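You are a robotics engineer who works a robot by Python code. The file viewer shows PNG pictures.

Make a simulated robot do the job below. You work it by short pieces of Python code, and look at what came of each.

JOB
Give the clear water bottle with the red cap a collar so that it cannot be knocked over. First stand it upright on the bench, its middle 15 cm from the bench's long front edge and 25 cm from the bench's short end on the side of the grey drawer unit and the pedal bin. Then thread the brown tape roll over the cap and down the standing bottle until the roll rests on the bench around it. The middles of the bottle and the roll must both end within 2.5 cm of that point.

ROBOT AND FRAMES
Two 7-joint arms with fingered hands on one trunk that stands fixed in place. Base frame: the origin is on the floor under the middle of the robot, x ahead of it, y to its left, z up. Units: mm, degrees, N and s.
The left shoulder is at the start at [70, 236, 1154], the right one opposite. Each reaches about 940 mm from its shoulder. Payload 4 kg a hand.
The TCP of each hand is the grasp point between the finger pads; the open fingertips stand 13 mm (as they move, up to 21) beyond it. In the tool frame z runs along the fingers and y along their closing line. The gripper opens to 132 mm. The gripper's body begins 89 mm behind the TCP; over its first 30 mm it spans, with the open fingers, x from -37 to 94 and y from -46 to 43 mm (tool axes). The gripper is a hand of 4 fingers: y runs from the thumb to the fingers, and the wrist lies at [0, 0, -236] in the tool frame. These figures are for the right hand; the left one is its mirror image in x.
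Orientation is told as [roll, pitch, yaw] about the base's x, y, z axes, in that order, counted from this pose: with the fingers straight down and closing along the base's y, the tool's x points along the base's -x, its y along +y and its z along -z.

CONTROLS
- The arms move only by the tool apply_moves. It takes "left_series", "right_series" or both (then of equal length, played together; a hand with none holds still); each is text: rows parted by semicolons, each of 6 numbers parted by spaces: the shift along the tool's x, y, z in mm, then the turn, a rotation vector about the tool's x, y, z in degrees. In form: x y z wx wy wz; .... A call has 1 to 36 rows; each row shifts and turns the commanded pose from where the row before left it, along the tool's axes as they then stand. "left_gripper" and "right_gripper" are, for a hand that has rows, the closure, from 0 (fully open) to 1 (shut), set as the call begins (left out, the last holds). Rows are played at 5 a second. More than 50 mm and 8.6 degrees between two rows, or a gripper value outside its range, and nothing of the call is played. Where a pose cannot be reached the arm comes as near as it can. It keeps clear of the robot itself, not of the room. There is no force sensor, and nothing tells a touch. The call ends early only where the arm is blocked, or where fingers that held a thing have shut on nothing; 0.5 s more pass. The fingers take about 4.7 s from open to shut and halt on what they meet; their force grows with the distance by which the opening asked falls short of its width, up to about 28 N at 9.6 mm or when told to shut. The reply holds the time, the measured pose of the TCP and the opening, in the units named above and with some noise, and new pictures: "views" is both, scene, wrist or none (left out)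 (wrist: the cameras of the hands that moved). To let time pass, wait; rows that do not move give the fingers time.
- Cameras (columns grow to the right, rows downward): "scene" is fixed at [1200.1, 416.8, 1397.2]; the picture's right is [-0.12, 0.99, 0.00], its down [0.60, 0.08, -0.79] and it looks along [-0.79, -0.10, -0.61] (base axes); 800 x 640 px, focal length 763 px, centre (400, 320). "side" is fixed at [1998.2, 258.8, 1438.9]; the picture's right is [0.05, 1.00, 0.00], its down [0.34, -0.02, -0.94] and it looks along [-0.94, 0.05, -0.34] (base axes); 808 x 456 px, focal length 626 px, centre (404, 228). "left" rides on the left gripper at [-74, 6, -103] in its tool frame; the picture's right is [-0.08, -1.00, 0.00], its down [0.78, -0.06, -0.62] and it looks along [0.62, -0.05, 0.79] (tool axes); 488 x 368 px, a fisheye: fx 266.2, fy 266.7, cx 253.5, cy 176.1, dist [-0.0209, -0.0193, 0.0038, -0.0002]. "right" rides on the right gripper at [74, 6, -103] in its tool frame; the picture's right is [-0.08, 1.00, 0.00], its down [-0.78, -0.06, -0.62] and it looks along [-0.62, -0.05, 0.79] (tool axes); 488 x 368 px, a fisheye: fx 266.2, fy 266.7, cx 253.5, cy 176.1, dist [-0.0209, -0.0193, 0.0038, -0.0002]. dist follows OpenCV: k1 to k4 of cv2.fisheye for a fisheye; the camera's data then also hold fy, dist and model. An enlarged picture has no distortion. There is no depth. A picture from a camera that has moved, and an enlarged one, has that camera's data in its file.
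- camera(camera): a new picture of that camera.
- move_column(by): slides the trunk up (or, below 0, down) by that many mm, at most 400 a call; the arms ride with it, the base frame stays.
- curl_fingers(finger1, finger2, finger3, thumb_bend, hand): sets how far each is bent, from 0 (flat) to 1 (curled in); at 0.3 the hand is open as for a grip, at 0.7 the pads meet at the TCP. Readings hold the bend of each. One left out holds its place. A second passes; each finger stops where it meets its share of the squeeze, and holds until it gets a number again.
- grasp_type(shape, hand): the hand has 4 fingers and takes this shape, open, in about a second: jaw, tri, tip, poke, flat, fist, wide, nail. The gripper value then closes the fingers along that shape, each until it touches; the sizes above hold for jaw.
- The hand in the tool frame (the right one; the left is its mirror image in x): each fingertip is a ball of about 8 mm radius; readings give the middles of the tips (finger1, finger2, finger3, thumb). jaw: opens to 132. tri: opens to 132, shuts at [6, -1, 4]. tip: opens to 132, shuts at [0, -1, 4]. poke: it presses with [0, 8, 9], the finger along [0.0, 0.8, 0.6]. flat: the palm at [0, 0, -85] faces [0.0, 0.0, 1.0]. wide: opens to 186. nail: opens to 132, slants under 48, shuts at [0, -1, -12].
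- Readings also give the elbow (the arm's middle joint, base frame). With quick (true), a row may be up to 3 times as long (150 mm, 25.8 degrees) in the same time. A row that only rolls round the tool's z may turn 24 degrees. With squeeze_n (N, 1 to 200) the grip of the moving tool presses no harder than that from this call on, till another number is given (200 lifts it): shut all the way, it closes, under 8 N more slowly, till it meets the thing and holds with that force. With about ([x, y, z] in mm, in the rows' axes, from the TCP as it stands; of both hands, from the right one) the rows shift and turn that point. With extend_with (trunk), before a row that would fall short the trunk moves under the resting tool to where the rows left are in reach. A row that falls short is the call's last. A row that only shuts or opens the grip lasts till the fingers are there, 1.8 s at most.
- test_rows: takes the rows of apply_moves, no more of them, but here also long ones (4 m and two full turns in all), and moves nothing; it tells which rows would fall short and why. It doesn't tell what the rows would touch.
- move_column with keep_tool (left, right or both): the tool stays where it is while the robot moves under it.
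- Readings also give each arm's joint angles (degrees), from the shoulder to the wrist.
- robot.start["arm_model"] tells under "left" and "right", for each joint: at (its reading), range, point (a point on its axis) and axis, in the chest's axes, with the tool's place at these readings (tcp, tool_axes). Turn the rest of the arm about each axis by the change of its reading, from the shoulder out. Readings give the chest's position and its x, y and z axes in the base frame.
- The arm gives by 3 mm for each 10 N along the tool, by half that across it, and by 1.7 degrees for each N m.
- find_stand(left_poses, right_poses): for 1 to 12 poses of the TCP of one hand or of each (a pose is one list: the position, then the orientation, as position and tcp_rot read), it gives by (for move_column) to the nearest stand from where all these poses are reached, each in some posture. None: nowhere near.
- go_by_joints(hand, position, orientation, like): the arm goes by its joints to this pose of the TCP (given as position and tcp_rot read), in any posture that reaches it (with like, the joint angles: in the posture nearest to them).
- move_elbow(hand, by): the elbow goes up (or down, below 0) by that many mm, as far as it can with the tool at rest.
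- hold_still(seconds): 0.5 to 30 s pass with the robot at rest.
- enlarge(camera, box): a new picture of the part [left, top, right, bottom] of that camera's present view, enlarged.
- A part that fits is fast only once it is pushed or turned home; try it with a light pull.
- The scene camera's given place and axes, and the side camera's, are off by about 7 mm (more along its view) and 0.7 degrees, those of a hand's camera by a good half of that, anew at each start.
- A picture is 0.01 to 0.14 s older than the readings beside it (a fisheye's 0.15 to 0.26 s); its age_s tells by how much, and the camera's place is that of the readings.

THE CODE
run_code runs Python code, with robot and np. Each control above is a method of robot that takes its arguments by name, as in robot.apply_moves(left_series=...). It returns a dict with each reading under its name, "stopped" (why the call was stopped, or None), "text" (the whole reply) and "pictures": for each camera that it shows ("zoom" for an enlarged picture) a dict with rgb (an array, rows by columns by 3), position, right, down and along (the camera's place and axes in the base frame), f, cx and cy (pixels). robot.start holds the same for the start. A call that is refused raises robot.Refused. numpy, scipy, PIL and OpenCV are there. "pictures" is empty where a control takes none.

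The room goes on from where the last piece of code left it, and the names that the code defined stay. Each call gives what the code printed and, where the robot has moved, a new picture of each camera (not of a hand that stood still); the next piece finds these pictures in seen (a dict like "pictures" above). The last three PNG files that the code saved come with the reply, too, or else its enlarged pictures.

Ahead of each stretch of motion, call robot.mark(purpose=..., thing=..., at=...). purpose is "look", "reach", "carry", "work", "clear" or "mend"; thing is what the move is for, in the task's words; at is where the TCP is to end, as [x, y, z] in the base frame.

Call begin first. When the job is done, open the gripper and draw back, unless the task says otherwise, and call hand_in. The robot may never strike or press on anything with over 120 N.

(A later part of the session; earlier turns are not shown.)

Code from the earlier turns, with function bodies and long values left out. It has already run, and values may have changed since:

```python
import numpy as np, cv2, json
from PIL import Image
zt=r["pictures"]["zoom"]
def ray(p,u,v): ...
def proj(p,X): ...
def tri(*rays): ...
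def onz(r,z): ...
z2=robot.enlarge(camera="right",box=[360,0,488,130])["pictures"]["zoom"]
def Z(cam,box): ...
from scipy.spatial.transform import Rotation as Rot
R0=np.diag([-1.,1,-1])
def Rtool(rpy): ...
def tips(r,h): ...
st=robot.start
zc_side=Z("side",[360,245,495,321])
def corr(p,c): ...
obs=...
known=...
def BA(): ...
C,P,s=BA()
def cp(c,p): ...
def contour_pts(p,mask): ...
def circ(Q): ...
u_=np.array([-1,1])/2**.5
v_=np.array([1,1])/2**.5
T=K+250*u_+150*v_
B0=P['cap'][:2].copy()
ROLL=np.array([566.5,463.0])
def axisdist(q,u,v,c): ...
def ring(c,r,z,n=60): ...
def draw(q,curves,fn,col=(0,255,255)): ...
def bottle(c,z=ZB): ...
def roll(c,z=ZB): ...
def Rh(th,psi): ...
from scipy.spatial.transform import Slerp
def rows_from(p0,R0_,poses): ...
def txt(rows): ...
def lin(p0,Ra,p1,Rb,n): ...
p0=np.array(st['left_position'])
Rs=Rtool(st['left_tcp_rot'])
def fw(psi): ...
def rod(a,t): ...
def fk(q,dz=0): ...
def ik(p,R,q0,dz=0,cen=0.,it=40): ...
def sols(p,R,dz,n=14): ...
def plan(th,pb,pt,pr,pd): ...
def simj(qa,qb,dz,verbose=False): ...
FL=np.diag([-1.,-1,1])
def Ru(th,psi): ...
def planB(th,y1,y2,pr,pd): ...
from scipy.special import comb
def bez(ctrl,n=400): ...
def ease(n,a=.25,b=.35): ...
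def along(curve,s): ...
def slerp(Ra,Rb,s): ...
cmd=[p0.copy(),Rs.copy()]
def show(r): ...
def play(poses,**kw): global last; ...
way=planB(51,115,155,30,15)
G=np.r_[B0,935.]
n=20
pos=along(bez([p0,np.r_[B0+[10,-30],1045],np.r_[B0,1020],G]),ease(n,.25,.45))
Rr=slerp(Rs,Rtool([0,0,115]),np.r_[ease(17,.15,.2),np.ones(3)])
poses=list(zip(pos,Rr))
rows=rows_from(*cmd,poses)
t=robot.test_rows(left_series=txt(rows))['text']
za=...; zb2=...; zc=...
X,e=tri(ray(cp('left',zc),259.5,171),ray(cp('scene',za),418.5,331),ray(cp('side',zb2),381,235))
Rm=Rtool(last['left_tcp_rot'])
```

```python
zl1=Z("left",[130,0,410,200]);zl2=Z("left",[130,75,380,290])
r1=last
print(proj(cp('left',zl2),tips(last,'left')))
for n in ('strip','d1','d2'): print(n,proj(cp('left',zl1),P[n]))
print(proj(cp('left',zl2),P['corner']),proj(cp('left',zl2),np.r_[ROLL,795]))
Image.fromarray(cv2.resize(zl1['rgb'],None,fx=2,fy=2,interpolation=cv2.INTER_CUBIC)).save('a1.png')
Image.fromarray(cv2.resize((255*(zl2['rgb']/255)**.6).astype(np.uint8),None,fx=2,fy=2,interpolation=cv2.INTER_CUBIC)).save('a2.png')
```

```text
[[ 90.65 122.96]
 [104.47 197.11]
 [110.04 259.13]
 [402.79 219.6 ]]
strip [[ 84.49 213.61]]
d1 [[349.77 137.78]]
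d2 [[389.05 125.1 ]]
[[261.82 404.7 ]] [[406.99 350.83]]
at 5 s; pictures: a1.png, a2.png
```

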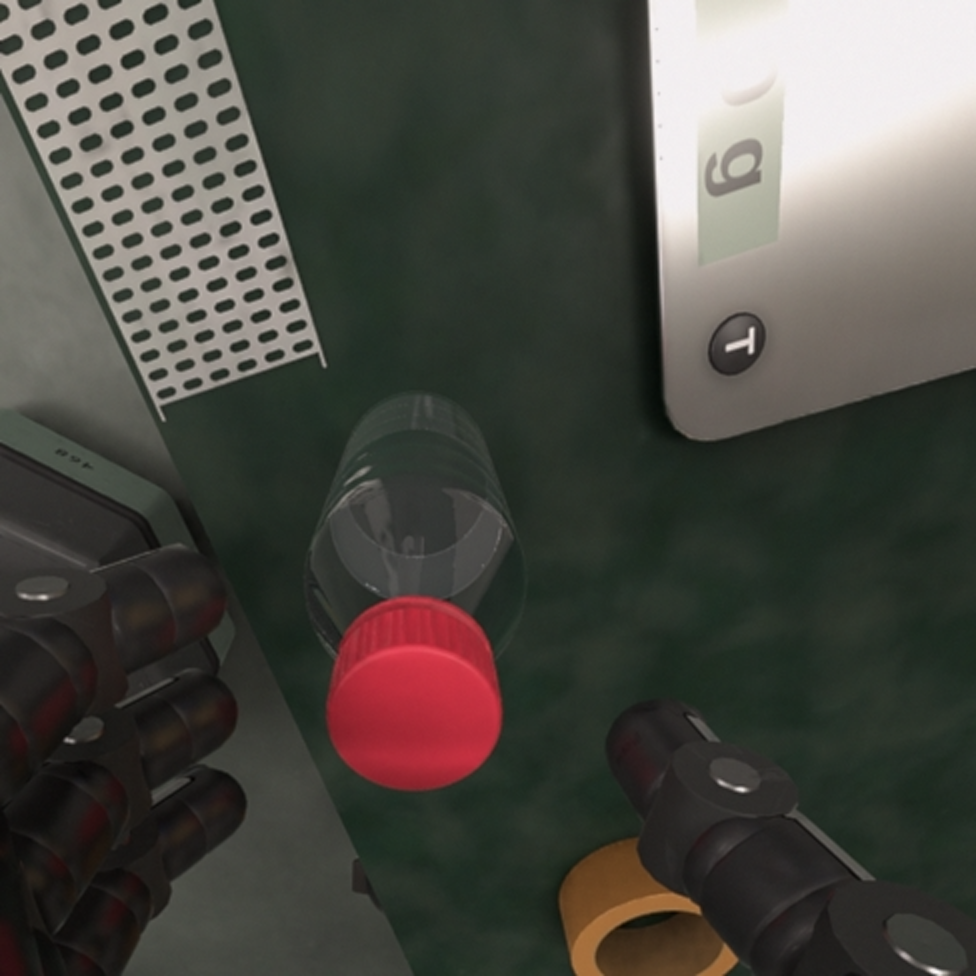

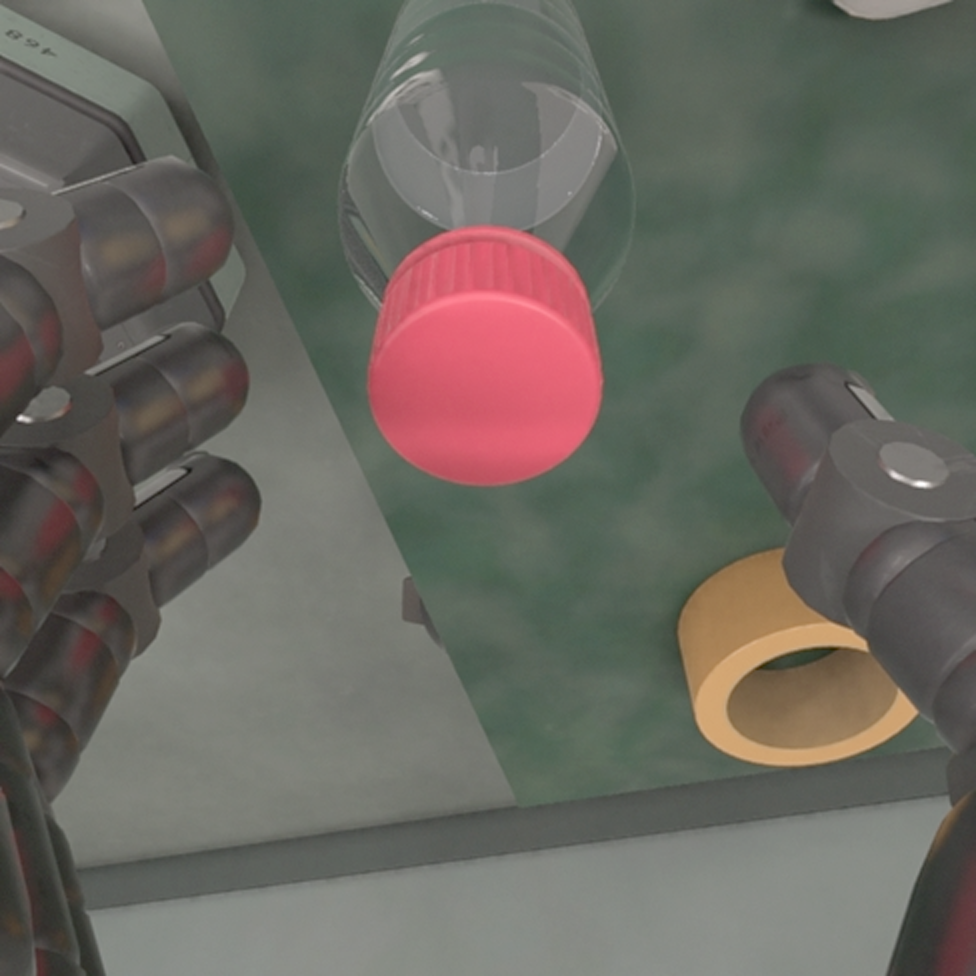

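```python
obs['strip'].append(('left',zl1,82,210.3));obs['d1'].append(('left',zl1,349,133.3));obs['d2'].append(('left',zl1,388.7,121))
obs['corner'].append(('left',zl2,259.7,404));obs['cap']+=[('left',zc,259.5,171),('left',zl2,243,193.5)]
obs['roll']=[('scene',zt,*proj(cp('scene',zt),[567.7,462.65,796])[0]),('side',zc_side,*proj(cp('side',zc_side),[568.1,462.9,796])[0]),('right',z2,*proj(cp('right',z2),[565.8,459,796])[0])]
t1=tips(r1,'left')
known+=[('left',zl2,86,111,t1[0]),('left',zl2,97,187.5,t1[1]),('left',zl2,105,251,t1[2]),('left',zl2,403,213,t1[3]),
('scene',za,410,256,t1[0]),('scene',za,340,266,t1[1]),('scene',za,269,276,t1[2]),('side',zb2,368,209,t1[0]),('side',zb2,330,215,t1[1]),('side',zb2,291,221,t1[2])]
C,P,s=BA();print(C)
for n in ('corner','cap','strip','roll','d1'): print(n,P[n])
print(np.abs(s.fun).max(),np.sqrt((s.fun**2).mean()))
print(Rm.T@(P['cap']-last['left_position']))
```

```text
{'scene': array([ 3.54,  0.2 ,  8.87,  0.03,  0.56, -0.59]), 'side': array([ 0.57, -1.71,  0.32, -0.11,  0.13, -0.03]), 'left': array([-0.28,  2.31,  5.87,  0.38, -0.32, -0.14]), 'right': array([-2.61,  0.66, -0.2 , -0.04, -0.05,  0.03])}
corner [539.89 259.27 749.06]
cap [318.76 612.11 931.35]
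strip [223.46 580.69 749.69]
roll [565.35 462.86 794.56]
d1 [364.64 713.86 768.21]
1.6566664692691144 0.4134173142982965
[-2.12  1.46  4.36]
at 5 s; pictures: none, as the robot has not moved
```

```python
ZB=749.3;K=P['corner'][:2];T=K+250*u_+150*v_;B0=P['cap'][:2].copy();ROLL=P['roll'][:2].copy();print(T)
cmd[0]=cmd[0]+0.7*(np.array(last['left_position'])-cmd[0])
G=np.r_[B0,927.7]+cmd[1][:,1]*1.0
robot.mark(purpose="reach",thing="clear water bottle with the red cap",at=G.round(1).tolist())
play([((cmd[0]+G)/2,cmd[1])]+[(G,cmd[1])]*9,left_gripper=0.9,squeeze_n=16)
za=Z("scene",[540,150,740,340]);zc=Z("left",[150,80,350,280])
```

```text
[469.18 542.11]
None {'time': 7.1, 'left_position': [316.6, 611.1, 928.5], 'left_tcp_rot': [0.4, 0.2, 114.7], 'left_width': 21.4, 'left_bend': [0.7, 0.6, 0.7, 0.63], 'left_fingertips': [[-23.5, 9.0, 2.3], [-0.6, 23.1, 5.7], [23.5, 9.5, 2.4], [0.3, -19.9, 2.9]], 'left_joint angles': [17.8, 121.7, -34.2, 107.3, -68.0, 24.8, -57.4], 'left_elbow': [40.7, 541.6, 1320.7], 'chest position': [2.5, 3.3, 1154.2]}
cmd [317.86 611.69 927.7 ] [  0.   0. 115.]
at 7 s; pictures: scene, left, side, 041_zoom.png, 042_zoom.png
```

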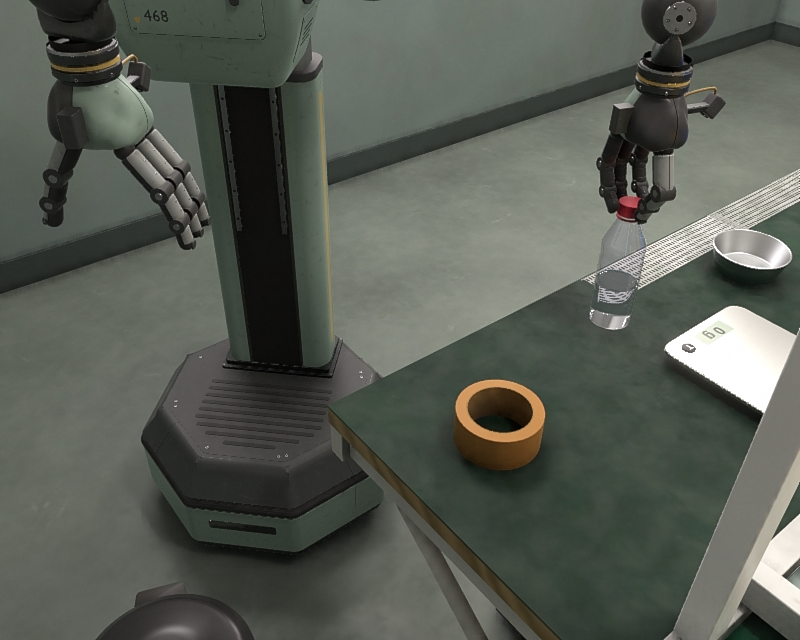

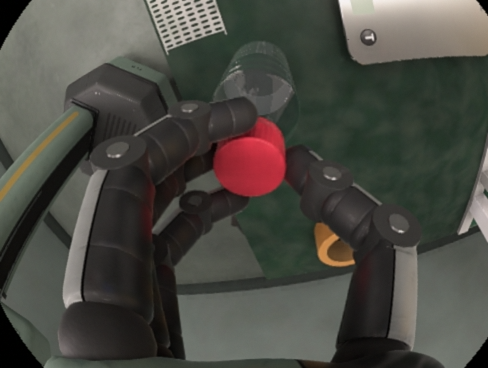

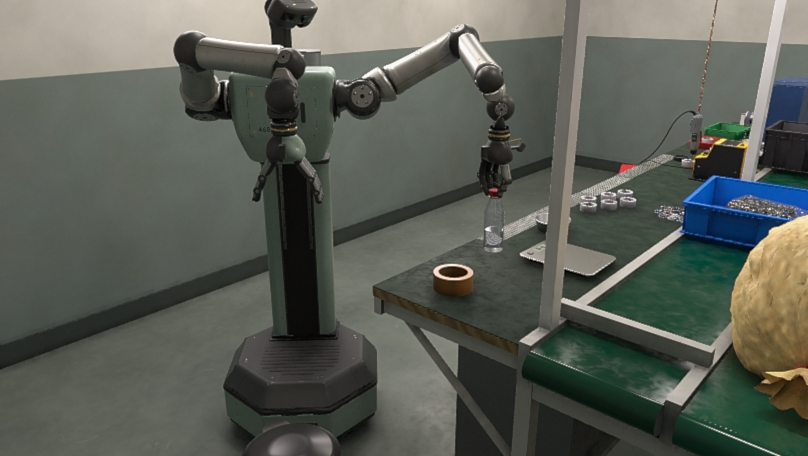

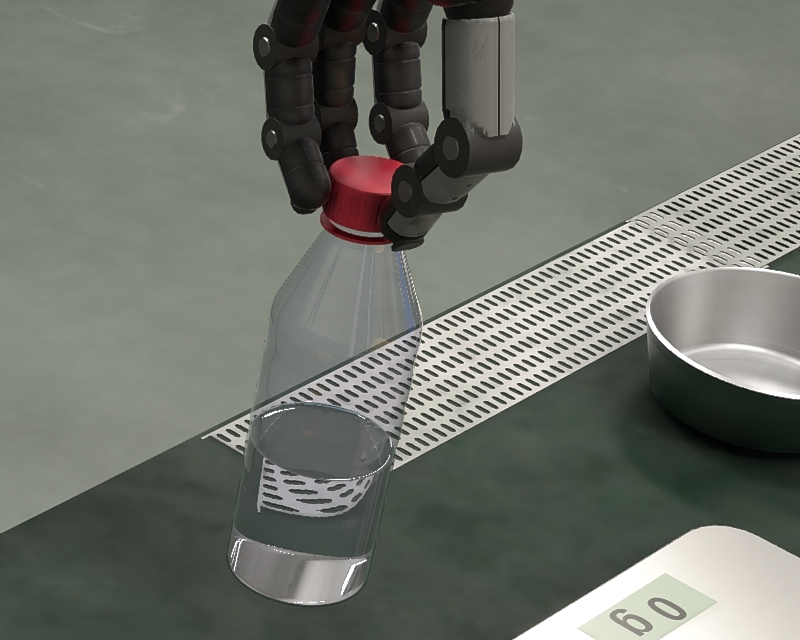

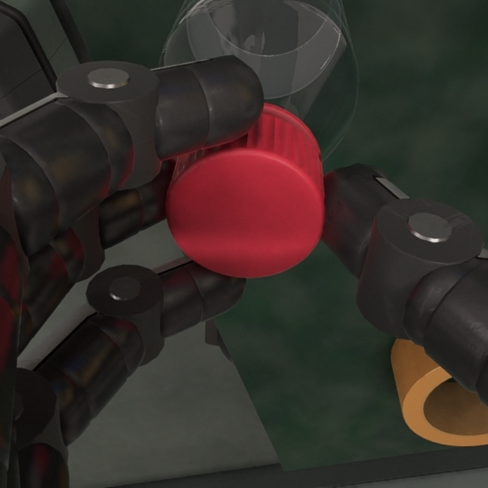

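```python
X,e=tri(ray(cp('left',zc),246,215),ray(cp('scene',za),371,175));print(X,e)
Rm=Rtool(last['left_tcp_rot']);capT=Rm.T@(X-last['left_position']);print(capT)
R1=Rtool([0,0,155]); E=np.r_[T,927.7+7]-np.r_[(R1@capT)[:2],0]
n=14
s_=ease(n,.35,.45)
pos=along(bez([cmd[0],cmd[0]+[0,0,45],E+[0,0,40],E]),s_)
poses=list(zip(pos,slerp(cmd[1],R1,(s_-.06)/.9)))
robot.mark(purpose="carry",thing="clear water bottle with the red cap",at=(E-[0,0,7]).round(1).tolist())
play(poses)
za=Z("scene",[480,230,700,420]);zb2=Z("side",[400,185,580,287]);zc=Z("left",[160,20,350,210])
```

```text
[313.48 610.33 930.96] [np.float64(1.5288290700339917), np.float64(1.5288290700339375)]
[-0.6   3.17 -2.44]
None {'time': 10.3, 'left_position': [469.5, 543.8, 934.6], 'left_tcp_rot': [0.1, 0.1, 154.7], 'left_width': 20.8, 'left_bend': [0.71, 0.6, 0.71, 0.63], 'left_fingertips': [[-23.3, 7.8, 2.0], [-0.6, 23.1, 5.7], [22.5, 6.6, 1.9], [0.3, -19.9, 2.9]], 'left_joint angles': [-24.6, 125.2, 7.6, 94.2, -65.7, 29.9, -4.3], 'left_elbow': [182.7, 517.8, 1328.2], 'chest position': [4.7, 2.1, 1153.8]}
cmd [471.06 544.73 934.7 ] [  0.   0. 155.]
at 10 s; pictures: scene, left, side, 045_zoom.png, 046_zoom.png, 047_zoom.png
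```

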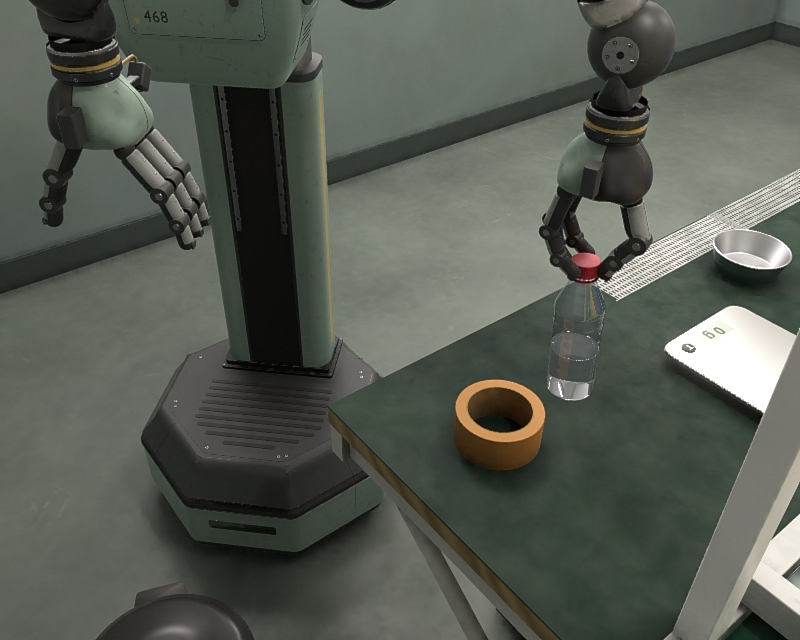

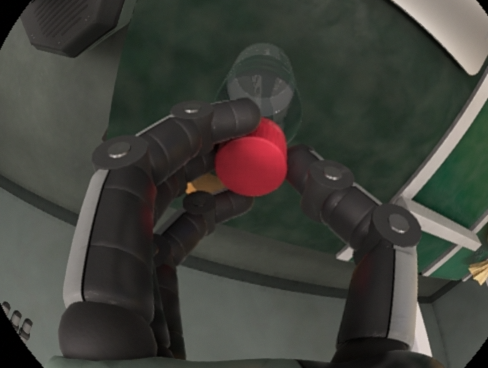

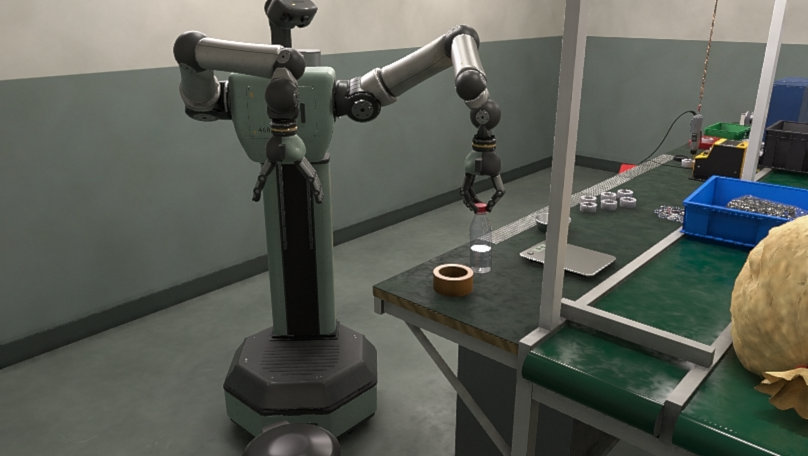

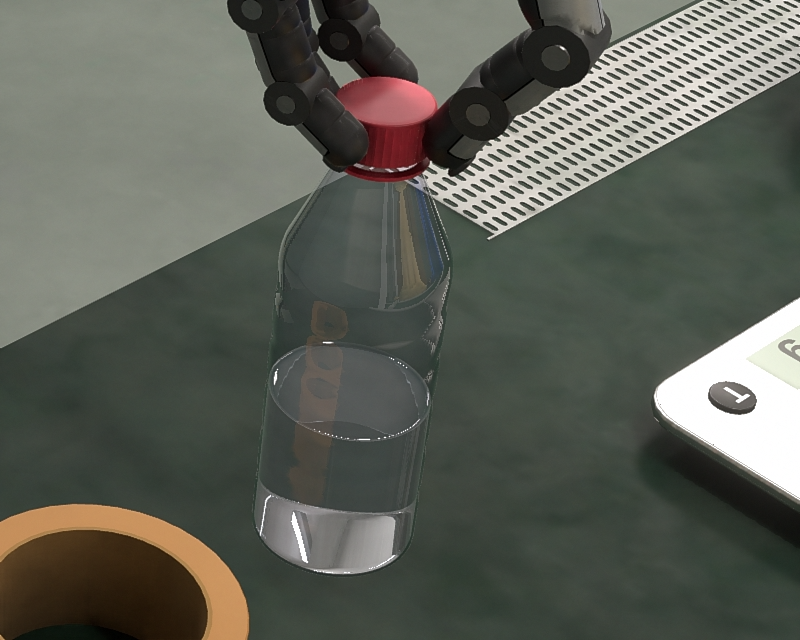

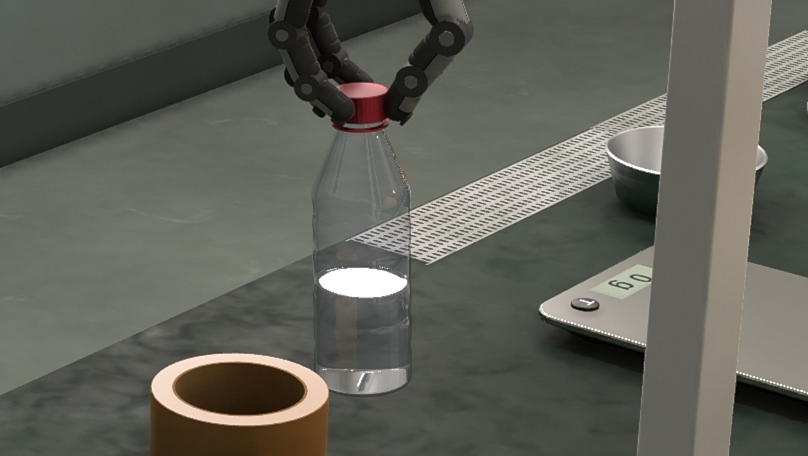

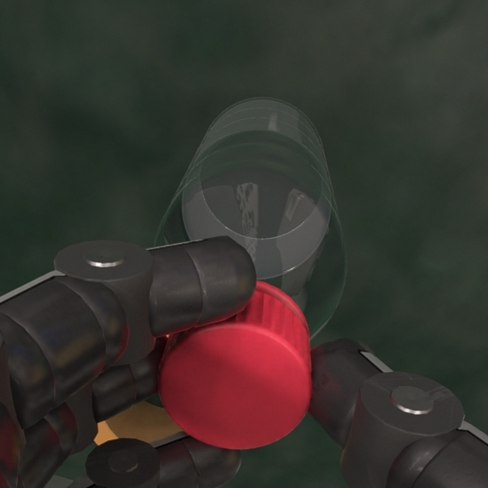

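```python
X,e=tri(ray(cp('left',zc),235.5,386),ray(cp('scene',za),387,101),ray(cp('side',zb2),361,90));print(X,e)
W,e=tri(ray(cp('scene',za),350,392),ray(cp('side',zb2),362.5,282),ray(cp('left',zc),256,217));print(W,e)
q=cp('side',zb2)
for uv in [(312,195),(411,195),(315,372),(411,372)]: print(uv,axisdist(q,*uv,T))
q=cp('scene',za)
for uv in [(279,255),(452,265),(254,520),(414,535)]: print(uv,axisdist(q,*uv,T))
ax=(X-W)/np.linalg.norm(X-W);print(np.degrees(ax[:2]),X-182*ax,T)
```

```text
[467.87 542.24 938.12] [np.float64(1.0657465378050872), np.float64(0.7408587870322179), np.float64(0.3560652577090269)]
[474.83 546.95 821.47] [np.float64(0.28781193486247036), np.float64(0.331933685769486), np.float64(0.31858193509099564)]
(312, 195) (26.2, 123.6)
(411, 195) (-31.3, 126.5)
(315, 372) (20.2, 10.5)
(411, 372) (-36.8, 14.0)
(279, 255) (26.6, 122.3)
(452, 265) (-30.3, 131.1)
(254, 520) (19.3, 1.5)
(414, 535) (-37.8, 11.1)
[-3.41 -2.31] [478.7  549.57 756.59] [469.18 542.11]
at 10 s; pictures: none, as the robot has not moved
```

```python
dR=Rot.align_vectors([[0,0,1]],[ax])[0].as_matrix()
pm=np.array(last['left_position'])
capN=np.r_[T,930.7]
pN=cmd[0]+(capN+dR@(pm-X)-pm)
robot.mark(purpose="carry",thing="clear water bottle with the red cap",at=pN.round(1).tolist())
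play(list(zip([cmd[0]+(pN-cmd[0])*t for t in(.3,.65,.9,1)],slerp(cmd[1],dR@cmd[1],[.4,.8,1,1]))))
za=Z("scene",[480,230,700,420]);zb2=Z("side",[400,185,580,287]);zc=Z("left",[160,20,350,210])
def bottle(c,z=ZB): return [ring(c,28.6,z+h) for h in (5,120)]+[ring(c,15.5,z+182)]
draw(cp('scene',za),bottle(T),'o1.png');draw(cp('side',zb2),bottle(T),'o2.png');draw(cp('left',zc),bottle(T),'o3.png')
```

```text
None {'time': 11.4, 'left_position': [470.9, 542.6, 929.0], 'left_tcp_rot': [3.8, -1.9, 155.0], 'left_width': 20.8, 'left_bend': [0.71, 0.6, 0.71, 0.63], 'left_fingertips': [[-23.3, 7.8, 2.0], [-0.6, 23.1, 5.7], [22.5, 6.6, 1.9], [0.3, -19.9, 2.9]], 'left_joint angles': [-29.7, 127.3, 8.5, 89.6, -65.7, 35.3, -6.1], 'left_elbow': [201.2, 511.7, 1324.7], 'chest position': [4.5, 2.0, 1153.8]}
cmd [472.14 544.45 927.13] [  3.54  -2.11 154.93]
at 11 s; pictures: scene, left, side, o1.png, o2.png, o3.png
```

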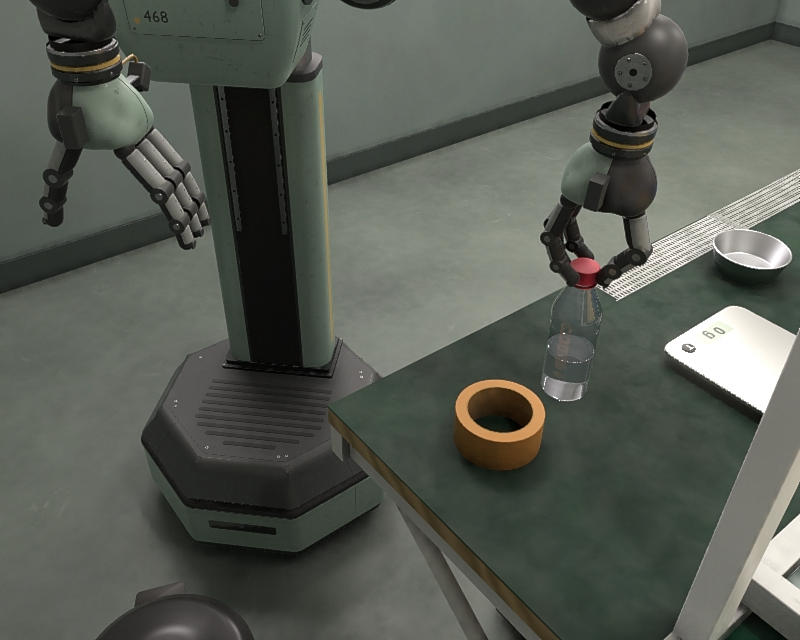

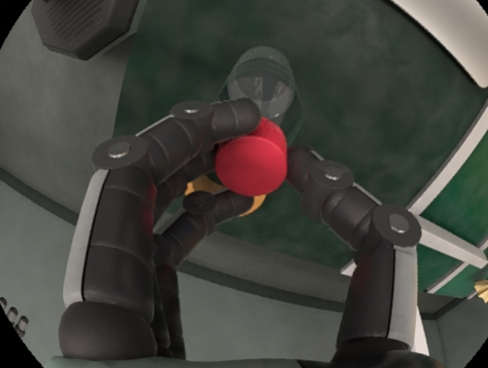

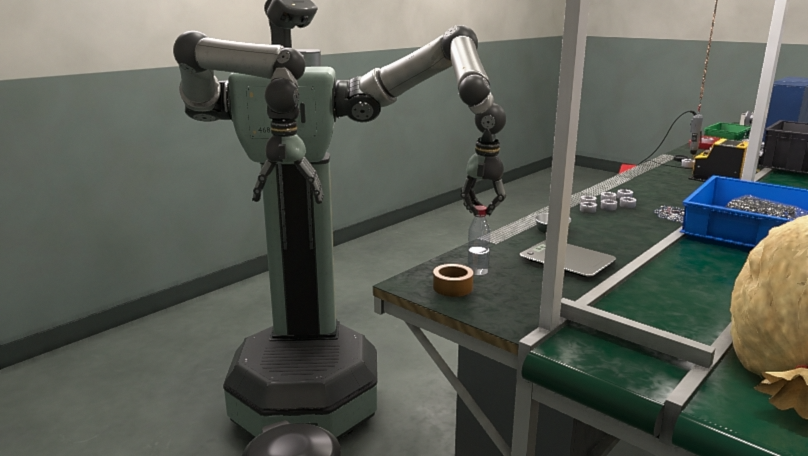

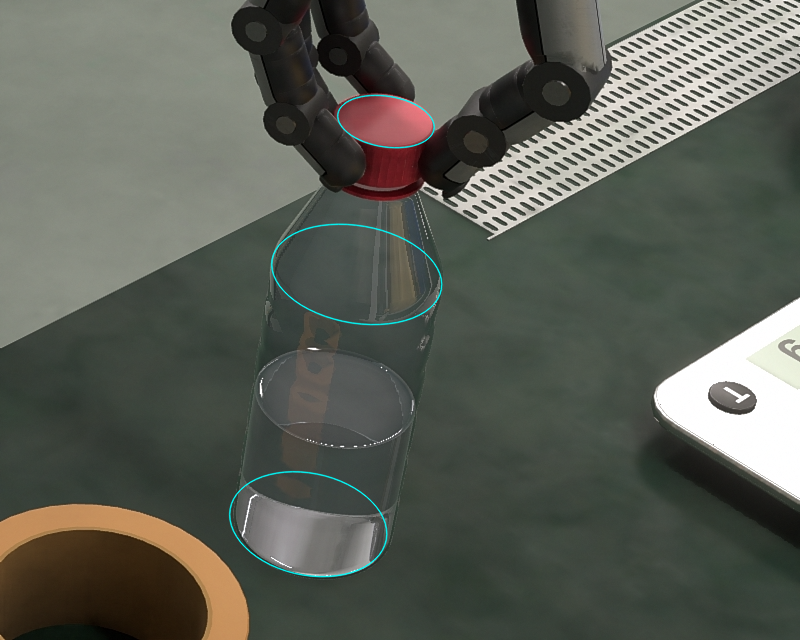

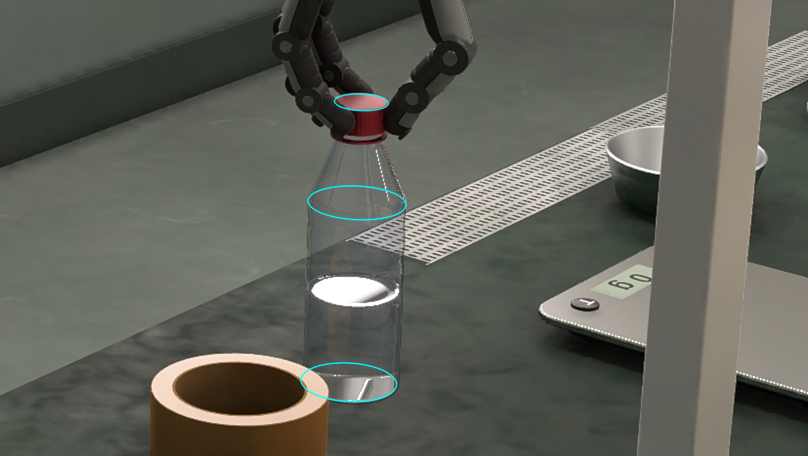

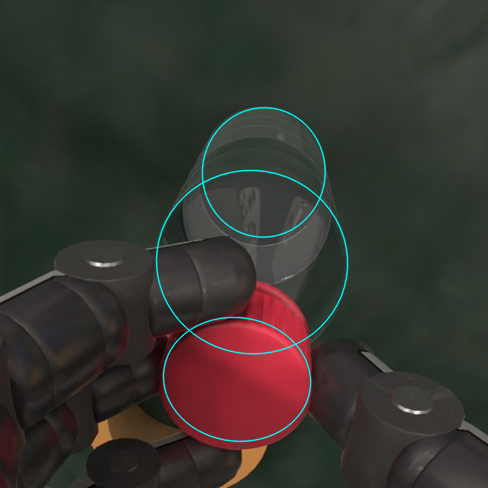

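```python
robot.mark(purpose="clear",thing="clear water bottle with the red cap",at=cmd[0].round(1).tolist())
play([(cmd[0],cmd[1])],left_gripper=0.58)
za=Z("scene",[480,230,700,420]);zb2=Z("side",[400,185,580,287]);zc=Z("left",[160,20,350,210])
draw(cp('scene',za),bottle(T),'o1.png');draw(cp('side',zb2),bottle(T),'o2.png');draw(cp('left',zc),bottle(T),'o3.png')
def hand_pts(w):
    yt=w/2+8;k=(74-yt)
    out=[]
    for x,sg in((-23,1),(0,1),(23,1),(0,-1)):
        ch=np.array([[x,33*sg,-92],[x,(59-.35*k)*sg,-49],[x,(71-.75*k)*sg,-17],[x,(yt+(sg<0)*2)*sg,5]])
        for (a,b),r in zip(zip(ch[:-1],ch[1:]),(13,12,9)):
            out+=[np.r_[a+(b-a)*t,r] for t in np.linspace(0,1,4)]
    out+=[[x,y,z,0] for x in(-40,0,40) for y in(-46,-20,0,20,46) for z in(-85,-138)]+[[-94,y,z,0] for y in(-10,22) for z in(-89,-125)]
    return np.array(out,float)
def clear_bottle(p,R,w,c):
    H=hand_pts(w);X=p+H[:,:3]@R.T;r=np.linalg.norm(X[:,:2]-c,axis=1);h=X[:,2]-ZB
    hs=np.linspace(0,182,60);rs=np.interp(hs,[0,120,155,160,182],[28.6,28.6,14,16.5,16.5])
    d=np.hypot(np.maximum(r[:,None]-rs,0),h[:,None]-hs).min(1)-H[:,3];return d.min()
def clear_roll(p,R,w,c):
    H=hand_pts(w);X=p+H[:,:3]@R.T;r=np.linalg.norm(X[:,:2]-c,axis=1);h=X[:,2]-ZB
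    return (np.hypot(np.maximum(r-49.3,0),np.maximum(h-45.3,0))-H[:,3]).min(),(h-H[:,3]).min()
TH=50;PR=30
RG=Ru(TH,PR);GR=np.r_[ROLL,ZB+31.5]-3.5*fw(PR)+RG[:,1]*1.0
def path_roll():
    E=GR+[0,0,8];n=27;s_=ease(n,.25,.4)
    pos=along(bez([cmd[0],cmd[0]+[0,0,85],cmd[0]+[45,-40,60],E+[18,-30,215],E+[4,-10,90],E]),s_)
    return list(zip(pos,slerp(cmd[1],RG,np.r_[np.zeros(4),ease(14,.25,.3),np.ones(9)])))
poses=path_roll()
for i,(p,R) in enumerate(poses):
    w=min(124,53+28*.2*(i+1));print(i,p.round(0),round(clear_bottle(p,R,w,T)),round(clear_bottle(p,R,124,T)),np.round(clear_roll(p,R,w,ROLL)))
rows=rows_from(*cmd,poses);print(np.linalg.norm(rows[:,:3],axis=1).max(),np.linalg.norm(rows[:,3:],axis=1).max())
print(robot.test_rows(left_series=txt(rows_from(*cmd,poses+[(GR,RG),(GR+[0,0,200],RG),(np.r_[T,985],Ru(TH,20)),(np.r_[T,780],Ru(TH,20)),(np.r_[T,960]-70*fw(20),Ru(TH,20))])))['text'])
```

```text
None {'time': 13.1, 'left_position': [471.4, 542.6, 927.0], 'left_tcp_rot': [3.8, -1.9, 155.0], 'left_width': 55.1, 'left_bend': [0.53, 0.53, 0.53, 0.53], 'left_fingertips': [[-23.4, 34.6, 5.0], [0.1, 36.2, 5.4], [22.7, 35.3, 4.7], [0.7, -36.3, 2.7]], 'left_joint angles': [-29.6, 127.2, 8.4, 89.7, -65.7, 35.2, -6.1], 'left_elbow': [204.1, 507.3, 1323.7], 'chest position': [4.6, 2.0, 1153.8]}
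cmd [472.14 544.45 927.13] [  3.54  -2.11 154.93]
0 [472. 544. 928.] 9 38 [129. 163.]
1 [472. 544. 932.] 12 40 [133. 167.]
2 [473. 544. 939.] 15 42 [140. 173.]
3 [474. 543. 948.] 22 45 [148. 182.]
4 [476. 541. 960.] 32 50 [159. 194.]
5 [482. 535. 972.] 41 55 [168. 207.]
6 [492. 525. 981.] 50 60 [175. 217.]
7 [505. 513. 985.] 56 62 [176. 216.]
8 [517. 500. 984.] 59 62 [169. 212.]
9 [529. 488. 978.] 59 60 [159. 203.]
10 [540. 477. 969.] 56 57 [147. 191.]
11 [549. 468. 956.] 52 52 [133. 177.]
12 [556. 461. 941.] 43 43 [117. 160.]
13 [560. 457. 924.] 36 36 [101. 143.]
14 [563. 454. 907.] 34 34 [ 86. 126.]
15 [565. 453. 889.] 33 33 [ 70. 109.]
16 [565. 453. 872.] 25 25 [55. 92.]
17 [566. 454. 856.] 22 22 [41. 77.]
18 [565. 455. 842.] 21 21 [30. 63.]
19 [565. 456. 829.] 20 20 [22. 50.]
20 [564. 457. 819.] 19 19 [18. 39.]
21 [564. 458. 809.] 18 18 [13. 30.]
22 [563. 459. 802.] 17 17 [12. 23.]
23 [563. 459. 796.] 17 17 [11. 17.]
24 [563. 460. 792.] 16 16 [ 9. 13.]
25 [563. 460. 790.] 16 16 [ 8. 10.]
26 [563. 460. 789.] 16 16 [ 8. 10.]
17.95295271803556 7.413297146922572
every row is in reach
left fingertips at the last pose, as now bent (base frame): [[404.0, 481.0, 940.0], [418.0, 485.0, 958.0], [432.0, 491.0, 975.0], [392.0, 553.0, 959.0]]
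at 13 s; pictures: scene, left, side, o1.png, o2.png, o3.png
```

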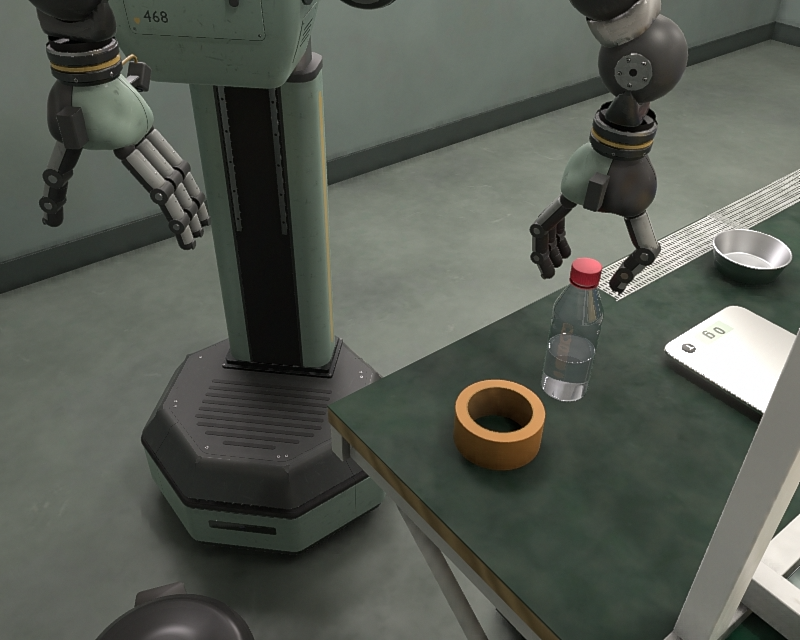

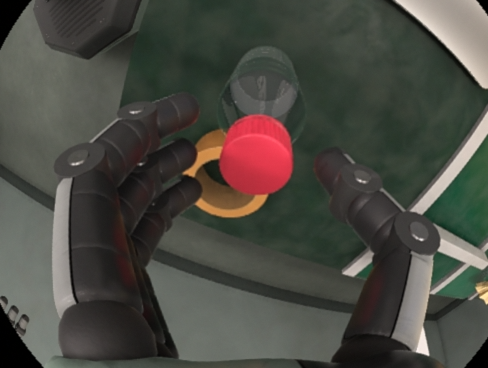

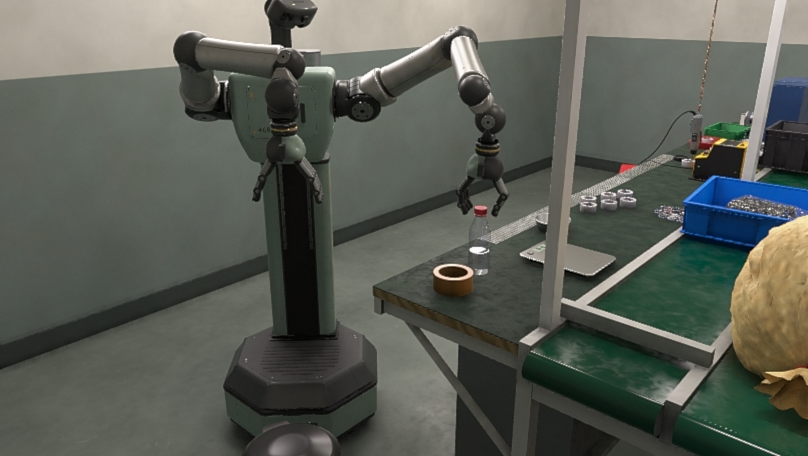

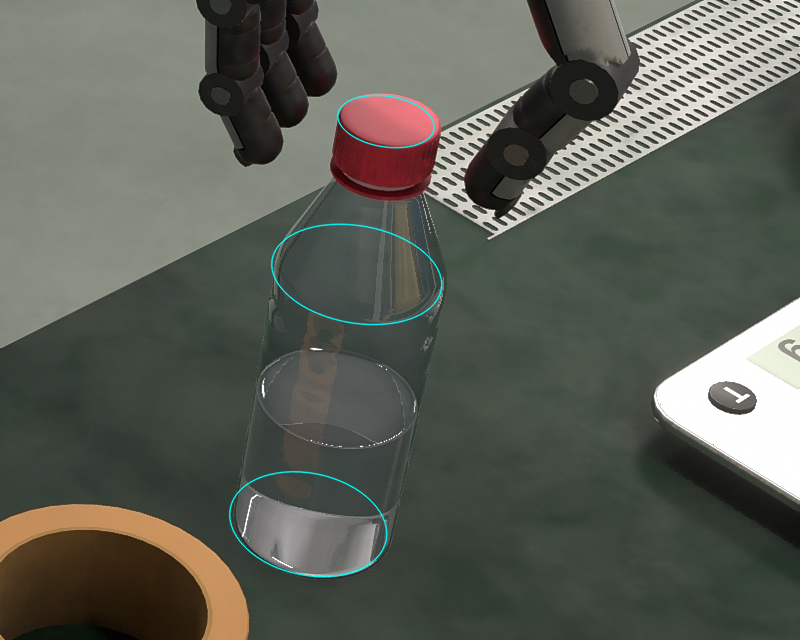

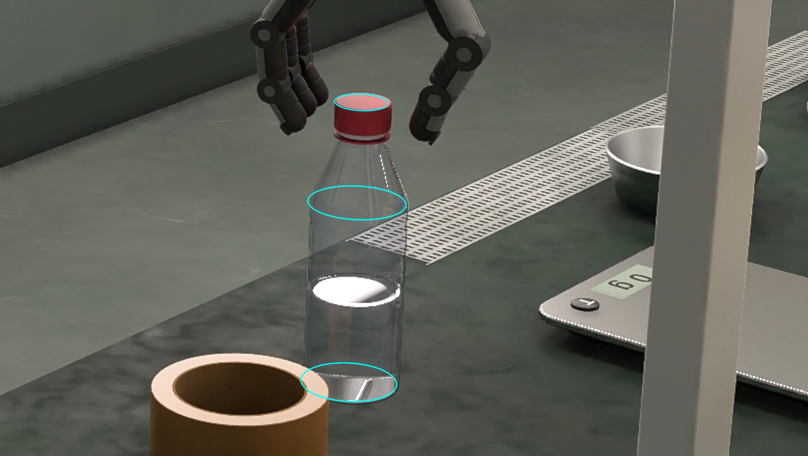

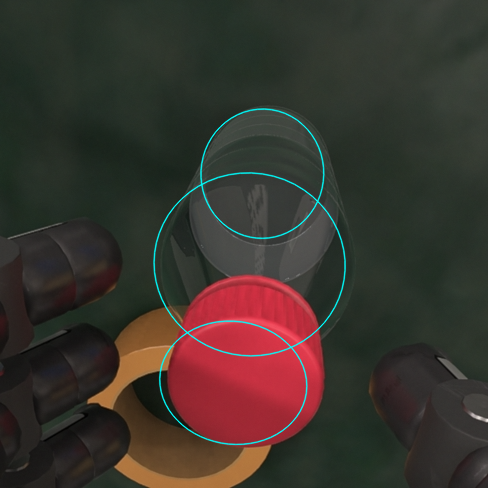

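```python
X,e=tri(ray(cp('left',zc),246,386),ray(cp('scene',za),388.5,120.5),ray(cp('side',zb2),363,102));print(X,e)
B1=X[:2].copy()
cmd[0]=cmd[0]+[-1,-1.5,0]
E=GR+[0,0,8];n=24;s_=ease(n,.25,.4)
pos=along(bez([cmd[0],cmd[0]+[0,0,65],cmd[0]+[45,-40,45],E+[18,-30,195],E+[4,-10,90],E]),s_)
poses=list(zip(pos,slerp(cmd[1],RG,np.r_[np.zeros(3),ease(13,.22,.3),np.ones(8)])))
cb=[round(clear_bottle(p,R,min(124,55+5.6*(i+1)),B1)) for i,(p,R) in enumerate(poses)];print(cb)
rows=rows_from(*cmd,poses);print(np.linalg.norm(rows[:,3:],axis=1).max())
if min(cb)>=9 and 'fall short' not in robot.test_rows(left_series=txt(rows))['text']:
    robot.mark(purpose="reach",thing="brown tape roll",at=GR.round(1).tolist())
    play(poses,left_gripper=0.06)
    za=Z("scene",[400,290,640,482]);zb2=Z("side",[385,220,535,305])
    draw(cp('scene',za),roll(ROLL),'o1.png');draw(cp('side',zb2),roll(ROLL),'o2.png')
    zc=robot.camera(camera='left')['pictures']['left'];draw(cp('left',zc),roll(ROLL),'o3.png')
```

```text
[469.39 543.65 931.43] [np.float64(1.2705049125003227), np.float64(0.7564861462648773), np.float64(0.519536938999269)]
[13, 16, 20, 24, 31, 38, 43, 46, 47, 47, 41, 36, 35, 32, 25, 23, 22, 20, 19, 18, 18, 17, 17, 17]
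7.849071698097929
None {'time': 18.1, 'left_position': [562.8, 459.9, 789.0], 'left_tcp_rot': [-0.2, 50.0, -149.9], 'left_width': 123.6, 'left_bend': [0.32, 0.33, 0.33, 0.32], 'left_fingertips': [[-22.9, 70.7, 4.7], [0.3, 70.5, 5.0], [22.5, 69.5, 5.0], [-0.4, -71.7, 3.4]], 'left_joint angles': [-60.0, 124.3, 18.7, 117.8, -29.2, -53.2, 73.0], 'left_elbow': [262.9, 516.2, 1229.5], 'chest position': [4.7, 1.6, 1153.8]}
cmd [562.82 460.25 788.8 ] [   0.   50. -150.]
at 18 s; pictures: scene, left, side, o1.png, o2.png, o3.png
```

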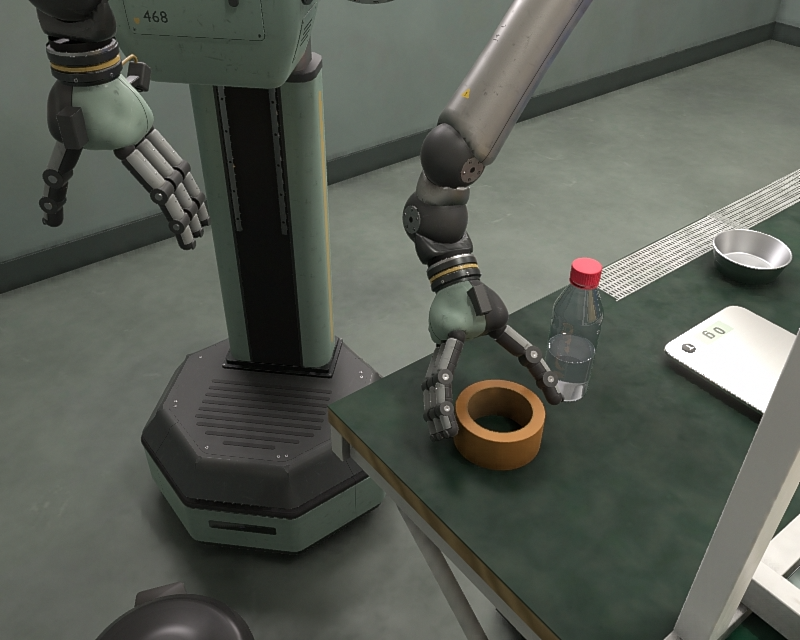

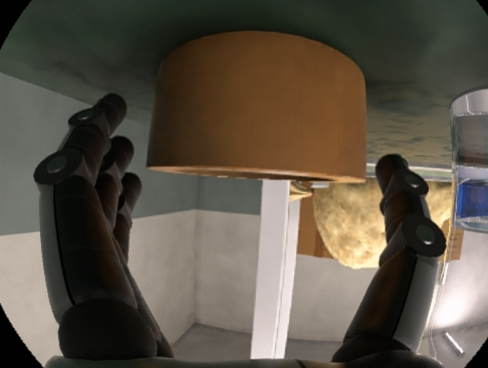

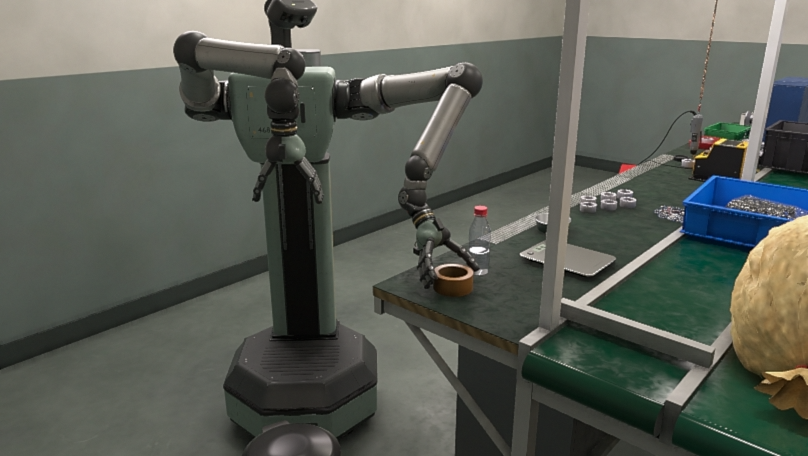

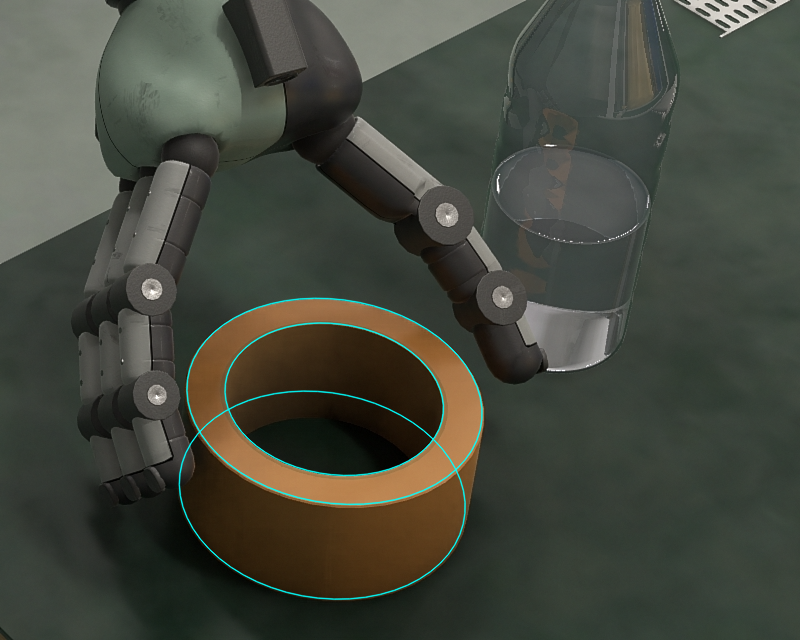

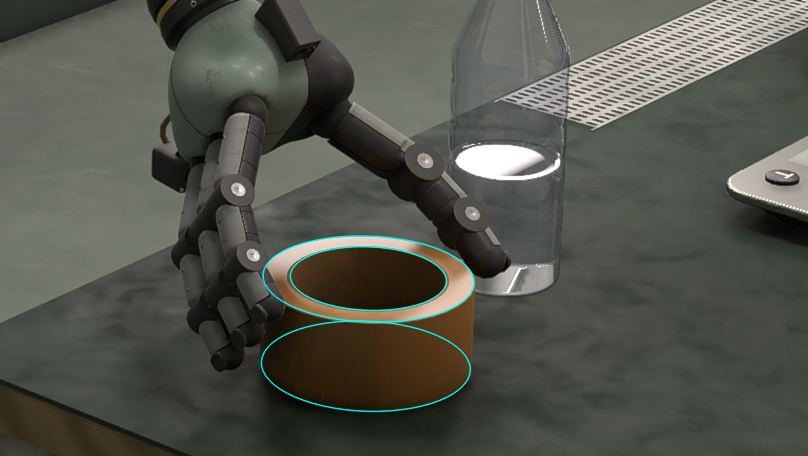

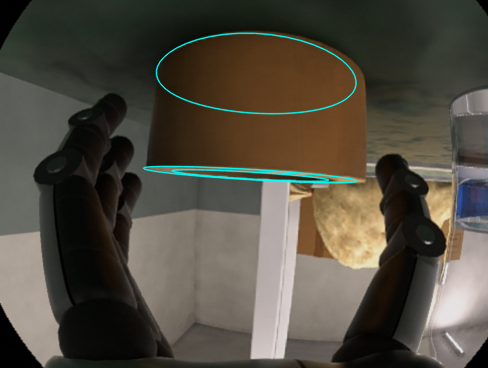

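```python
GR=GR-RG[:,1]*1.5
robot.mark(purpose="reach",thing="brown tape roll",at=GR.round(1).tolist())
play([(cmd[0]+(GR-cmd[0])*.6,RG)]+[(GR,RG)]*7,left_gripper=0.34,squeeze_n=16)
za=Z("scene",[400,290,640,482]);zb2=Z("side",[385,220,535,305]);zc=Z("left",[100,20,400,230])
```

```text
None {'time': 20.2, 'left_position': [562.9, 462.0, 782.0], 'left_tcp_rot': [-0.1, 50.0, -150.0], 'left_width': 88.9, 'left_bend': [0.44, 0.42, 0.44, 0.43], 'left_fingertips': [[-23.3, 50.6, 6.7], [0.2, 54.0, 4.7], [23.5, 50.8, 5.2], [0.3, -58.2, 4.2]], 'left_joint angles': [-61.4, 124.6, 18.5, 117.0, -27.2, -53.5, 72.1], 'left_elbow': [266.9, 518.6, 1227.1], 'chest position': [4.1, 2.1, 1151.6]}
cmd [562.07 461.55 780.8 ] [   0.   50. -150.]
at 20 s; pictures: scene, left, side, 067_zoom.png, 068_zoom.png, 069_zoom.png
```

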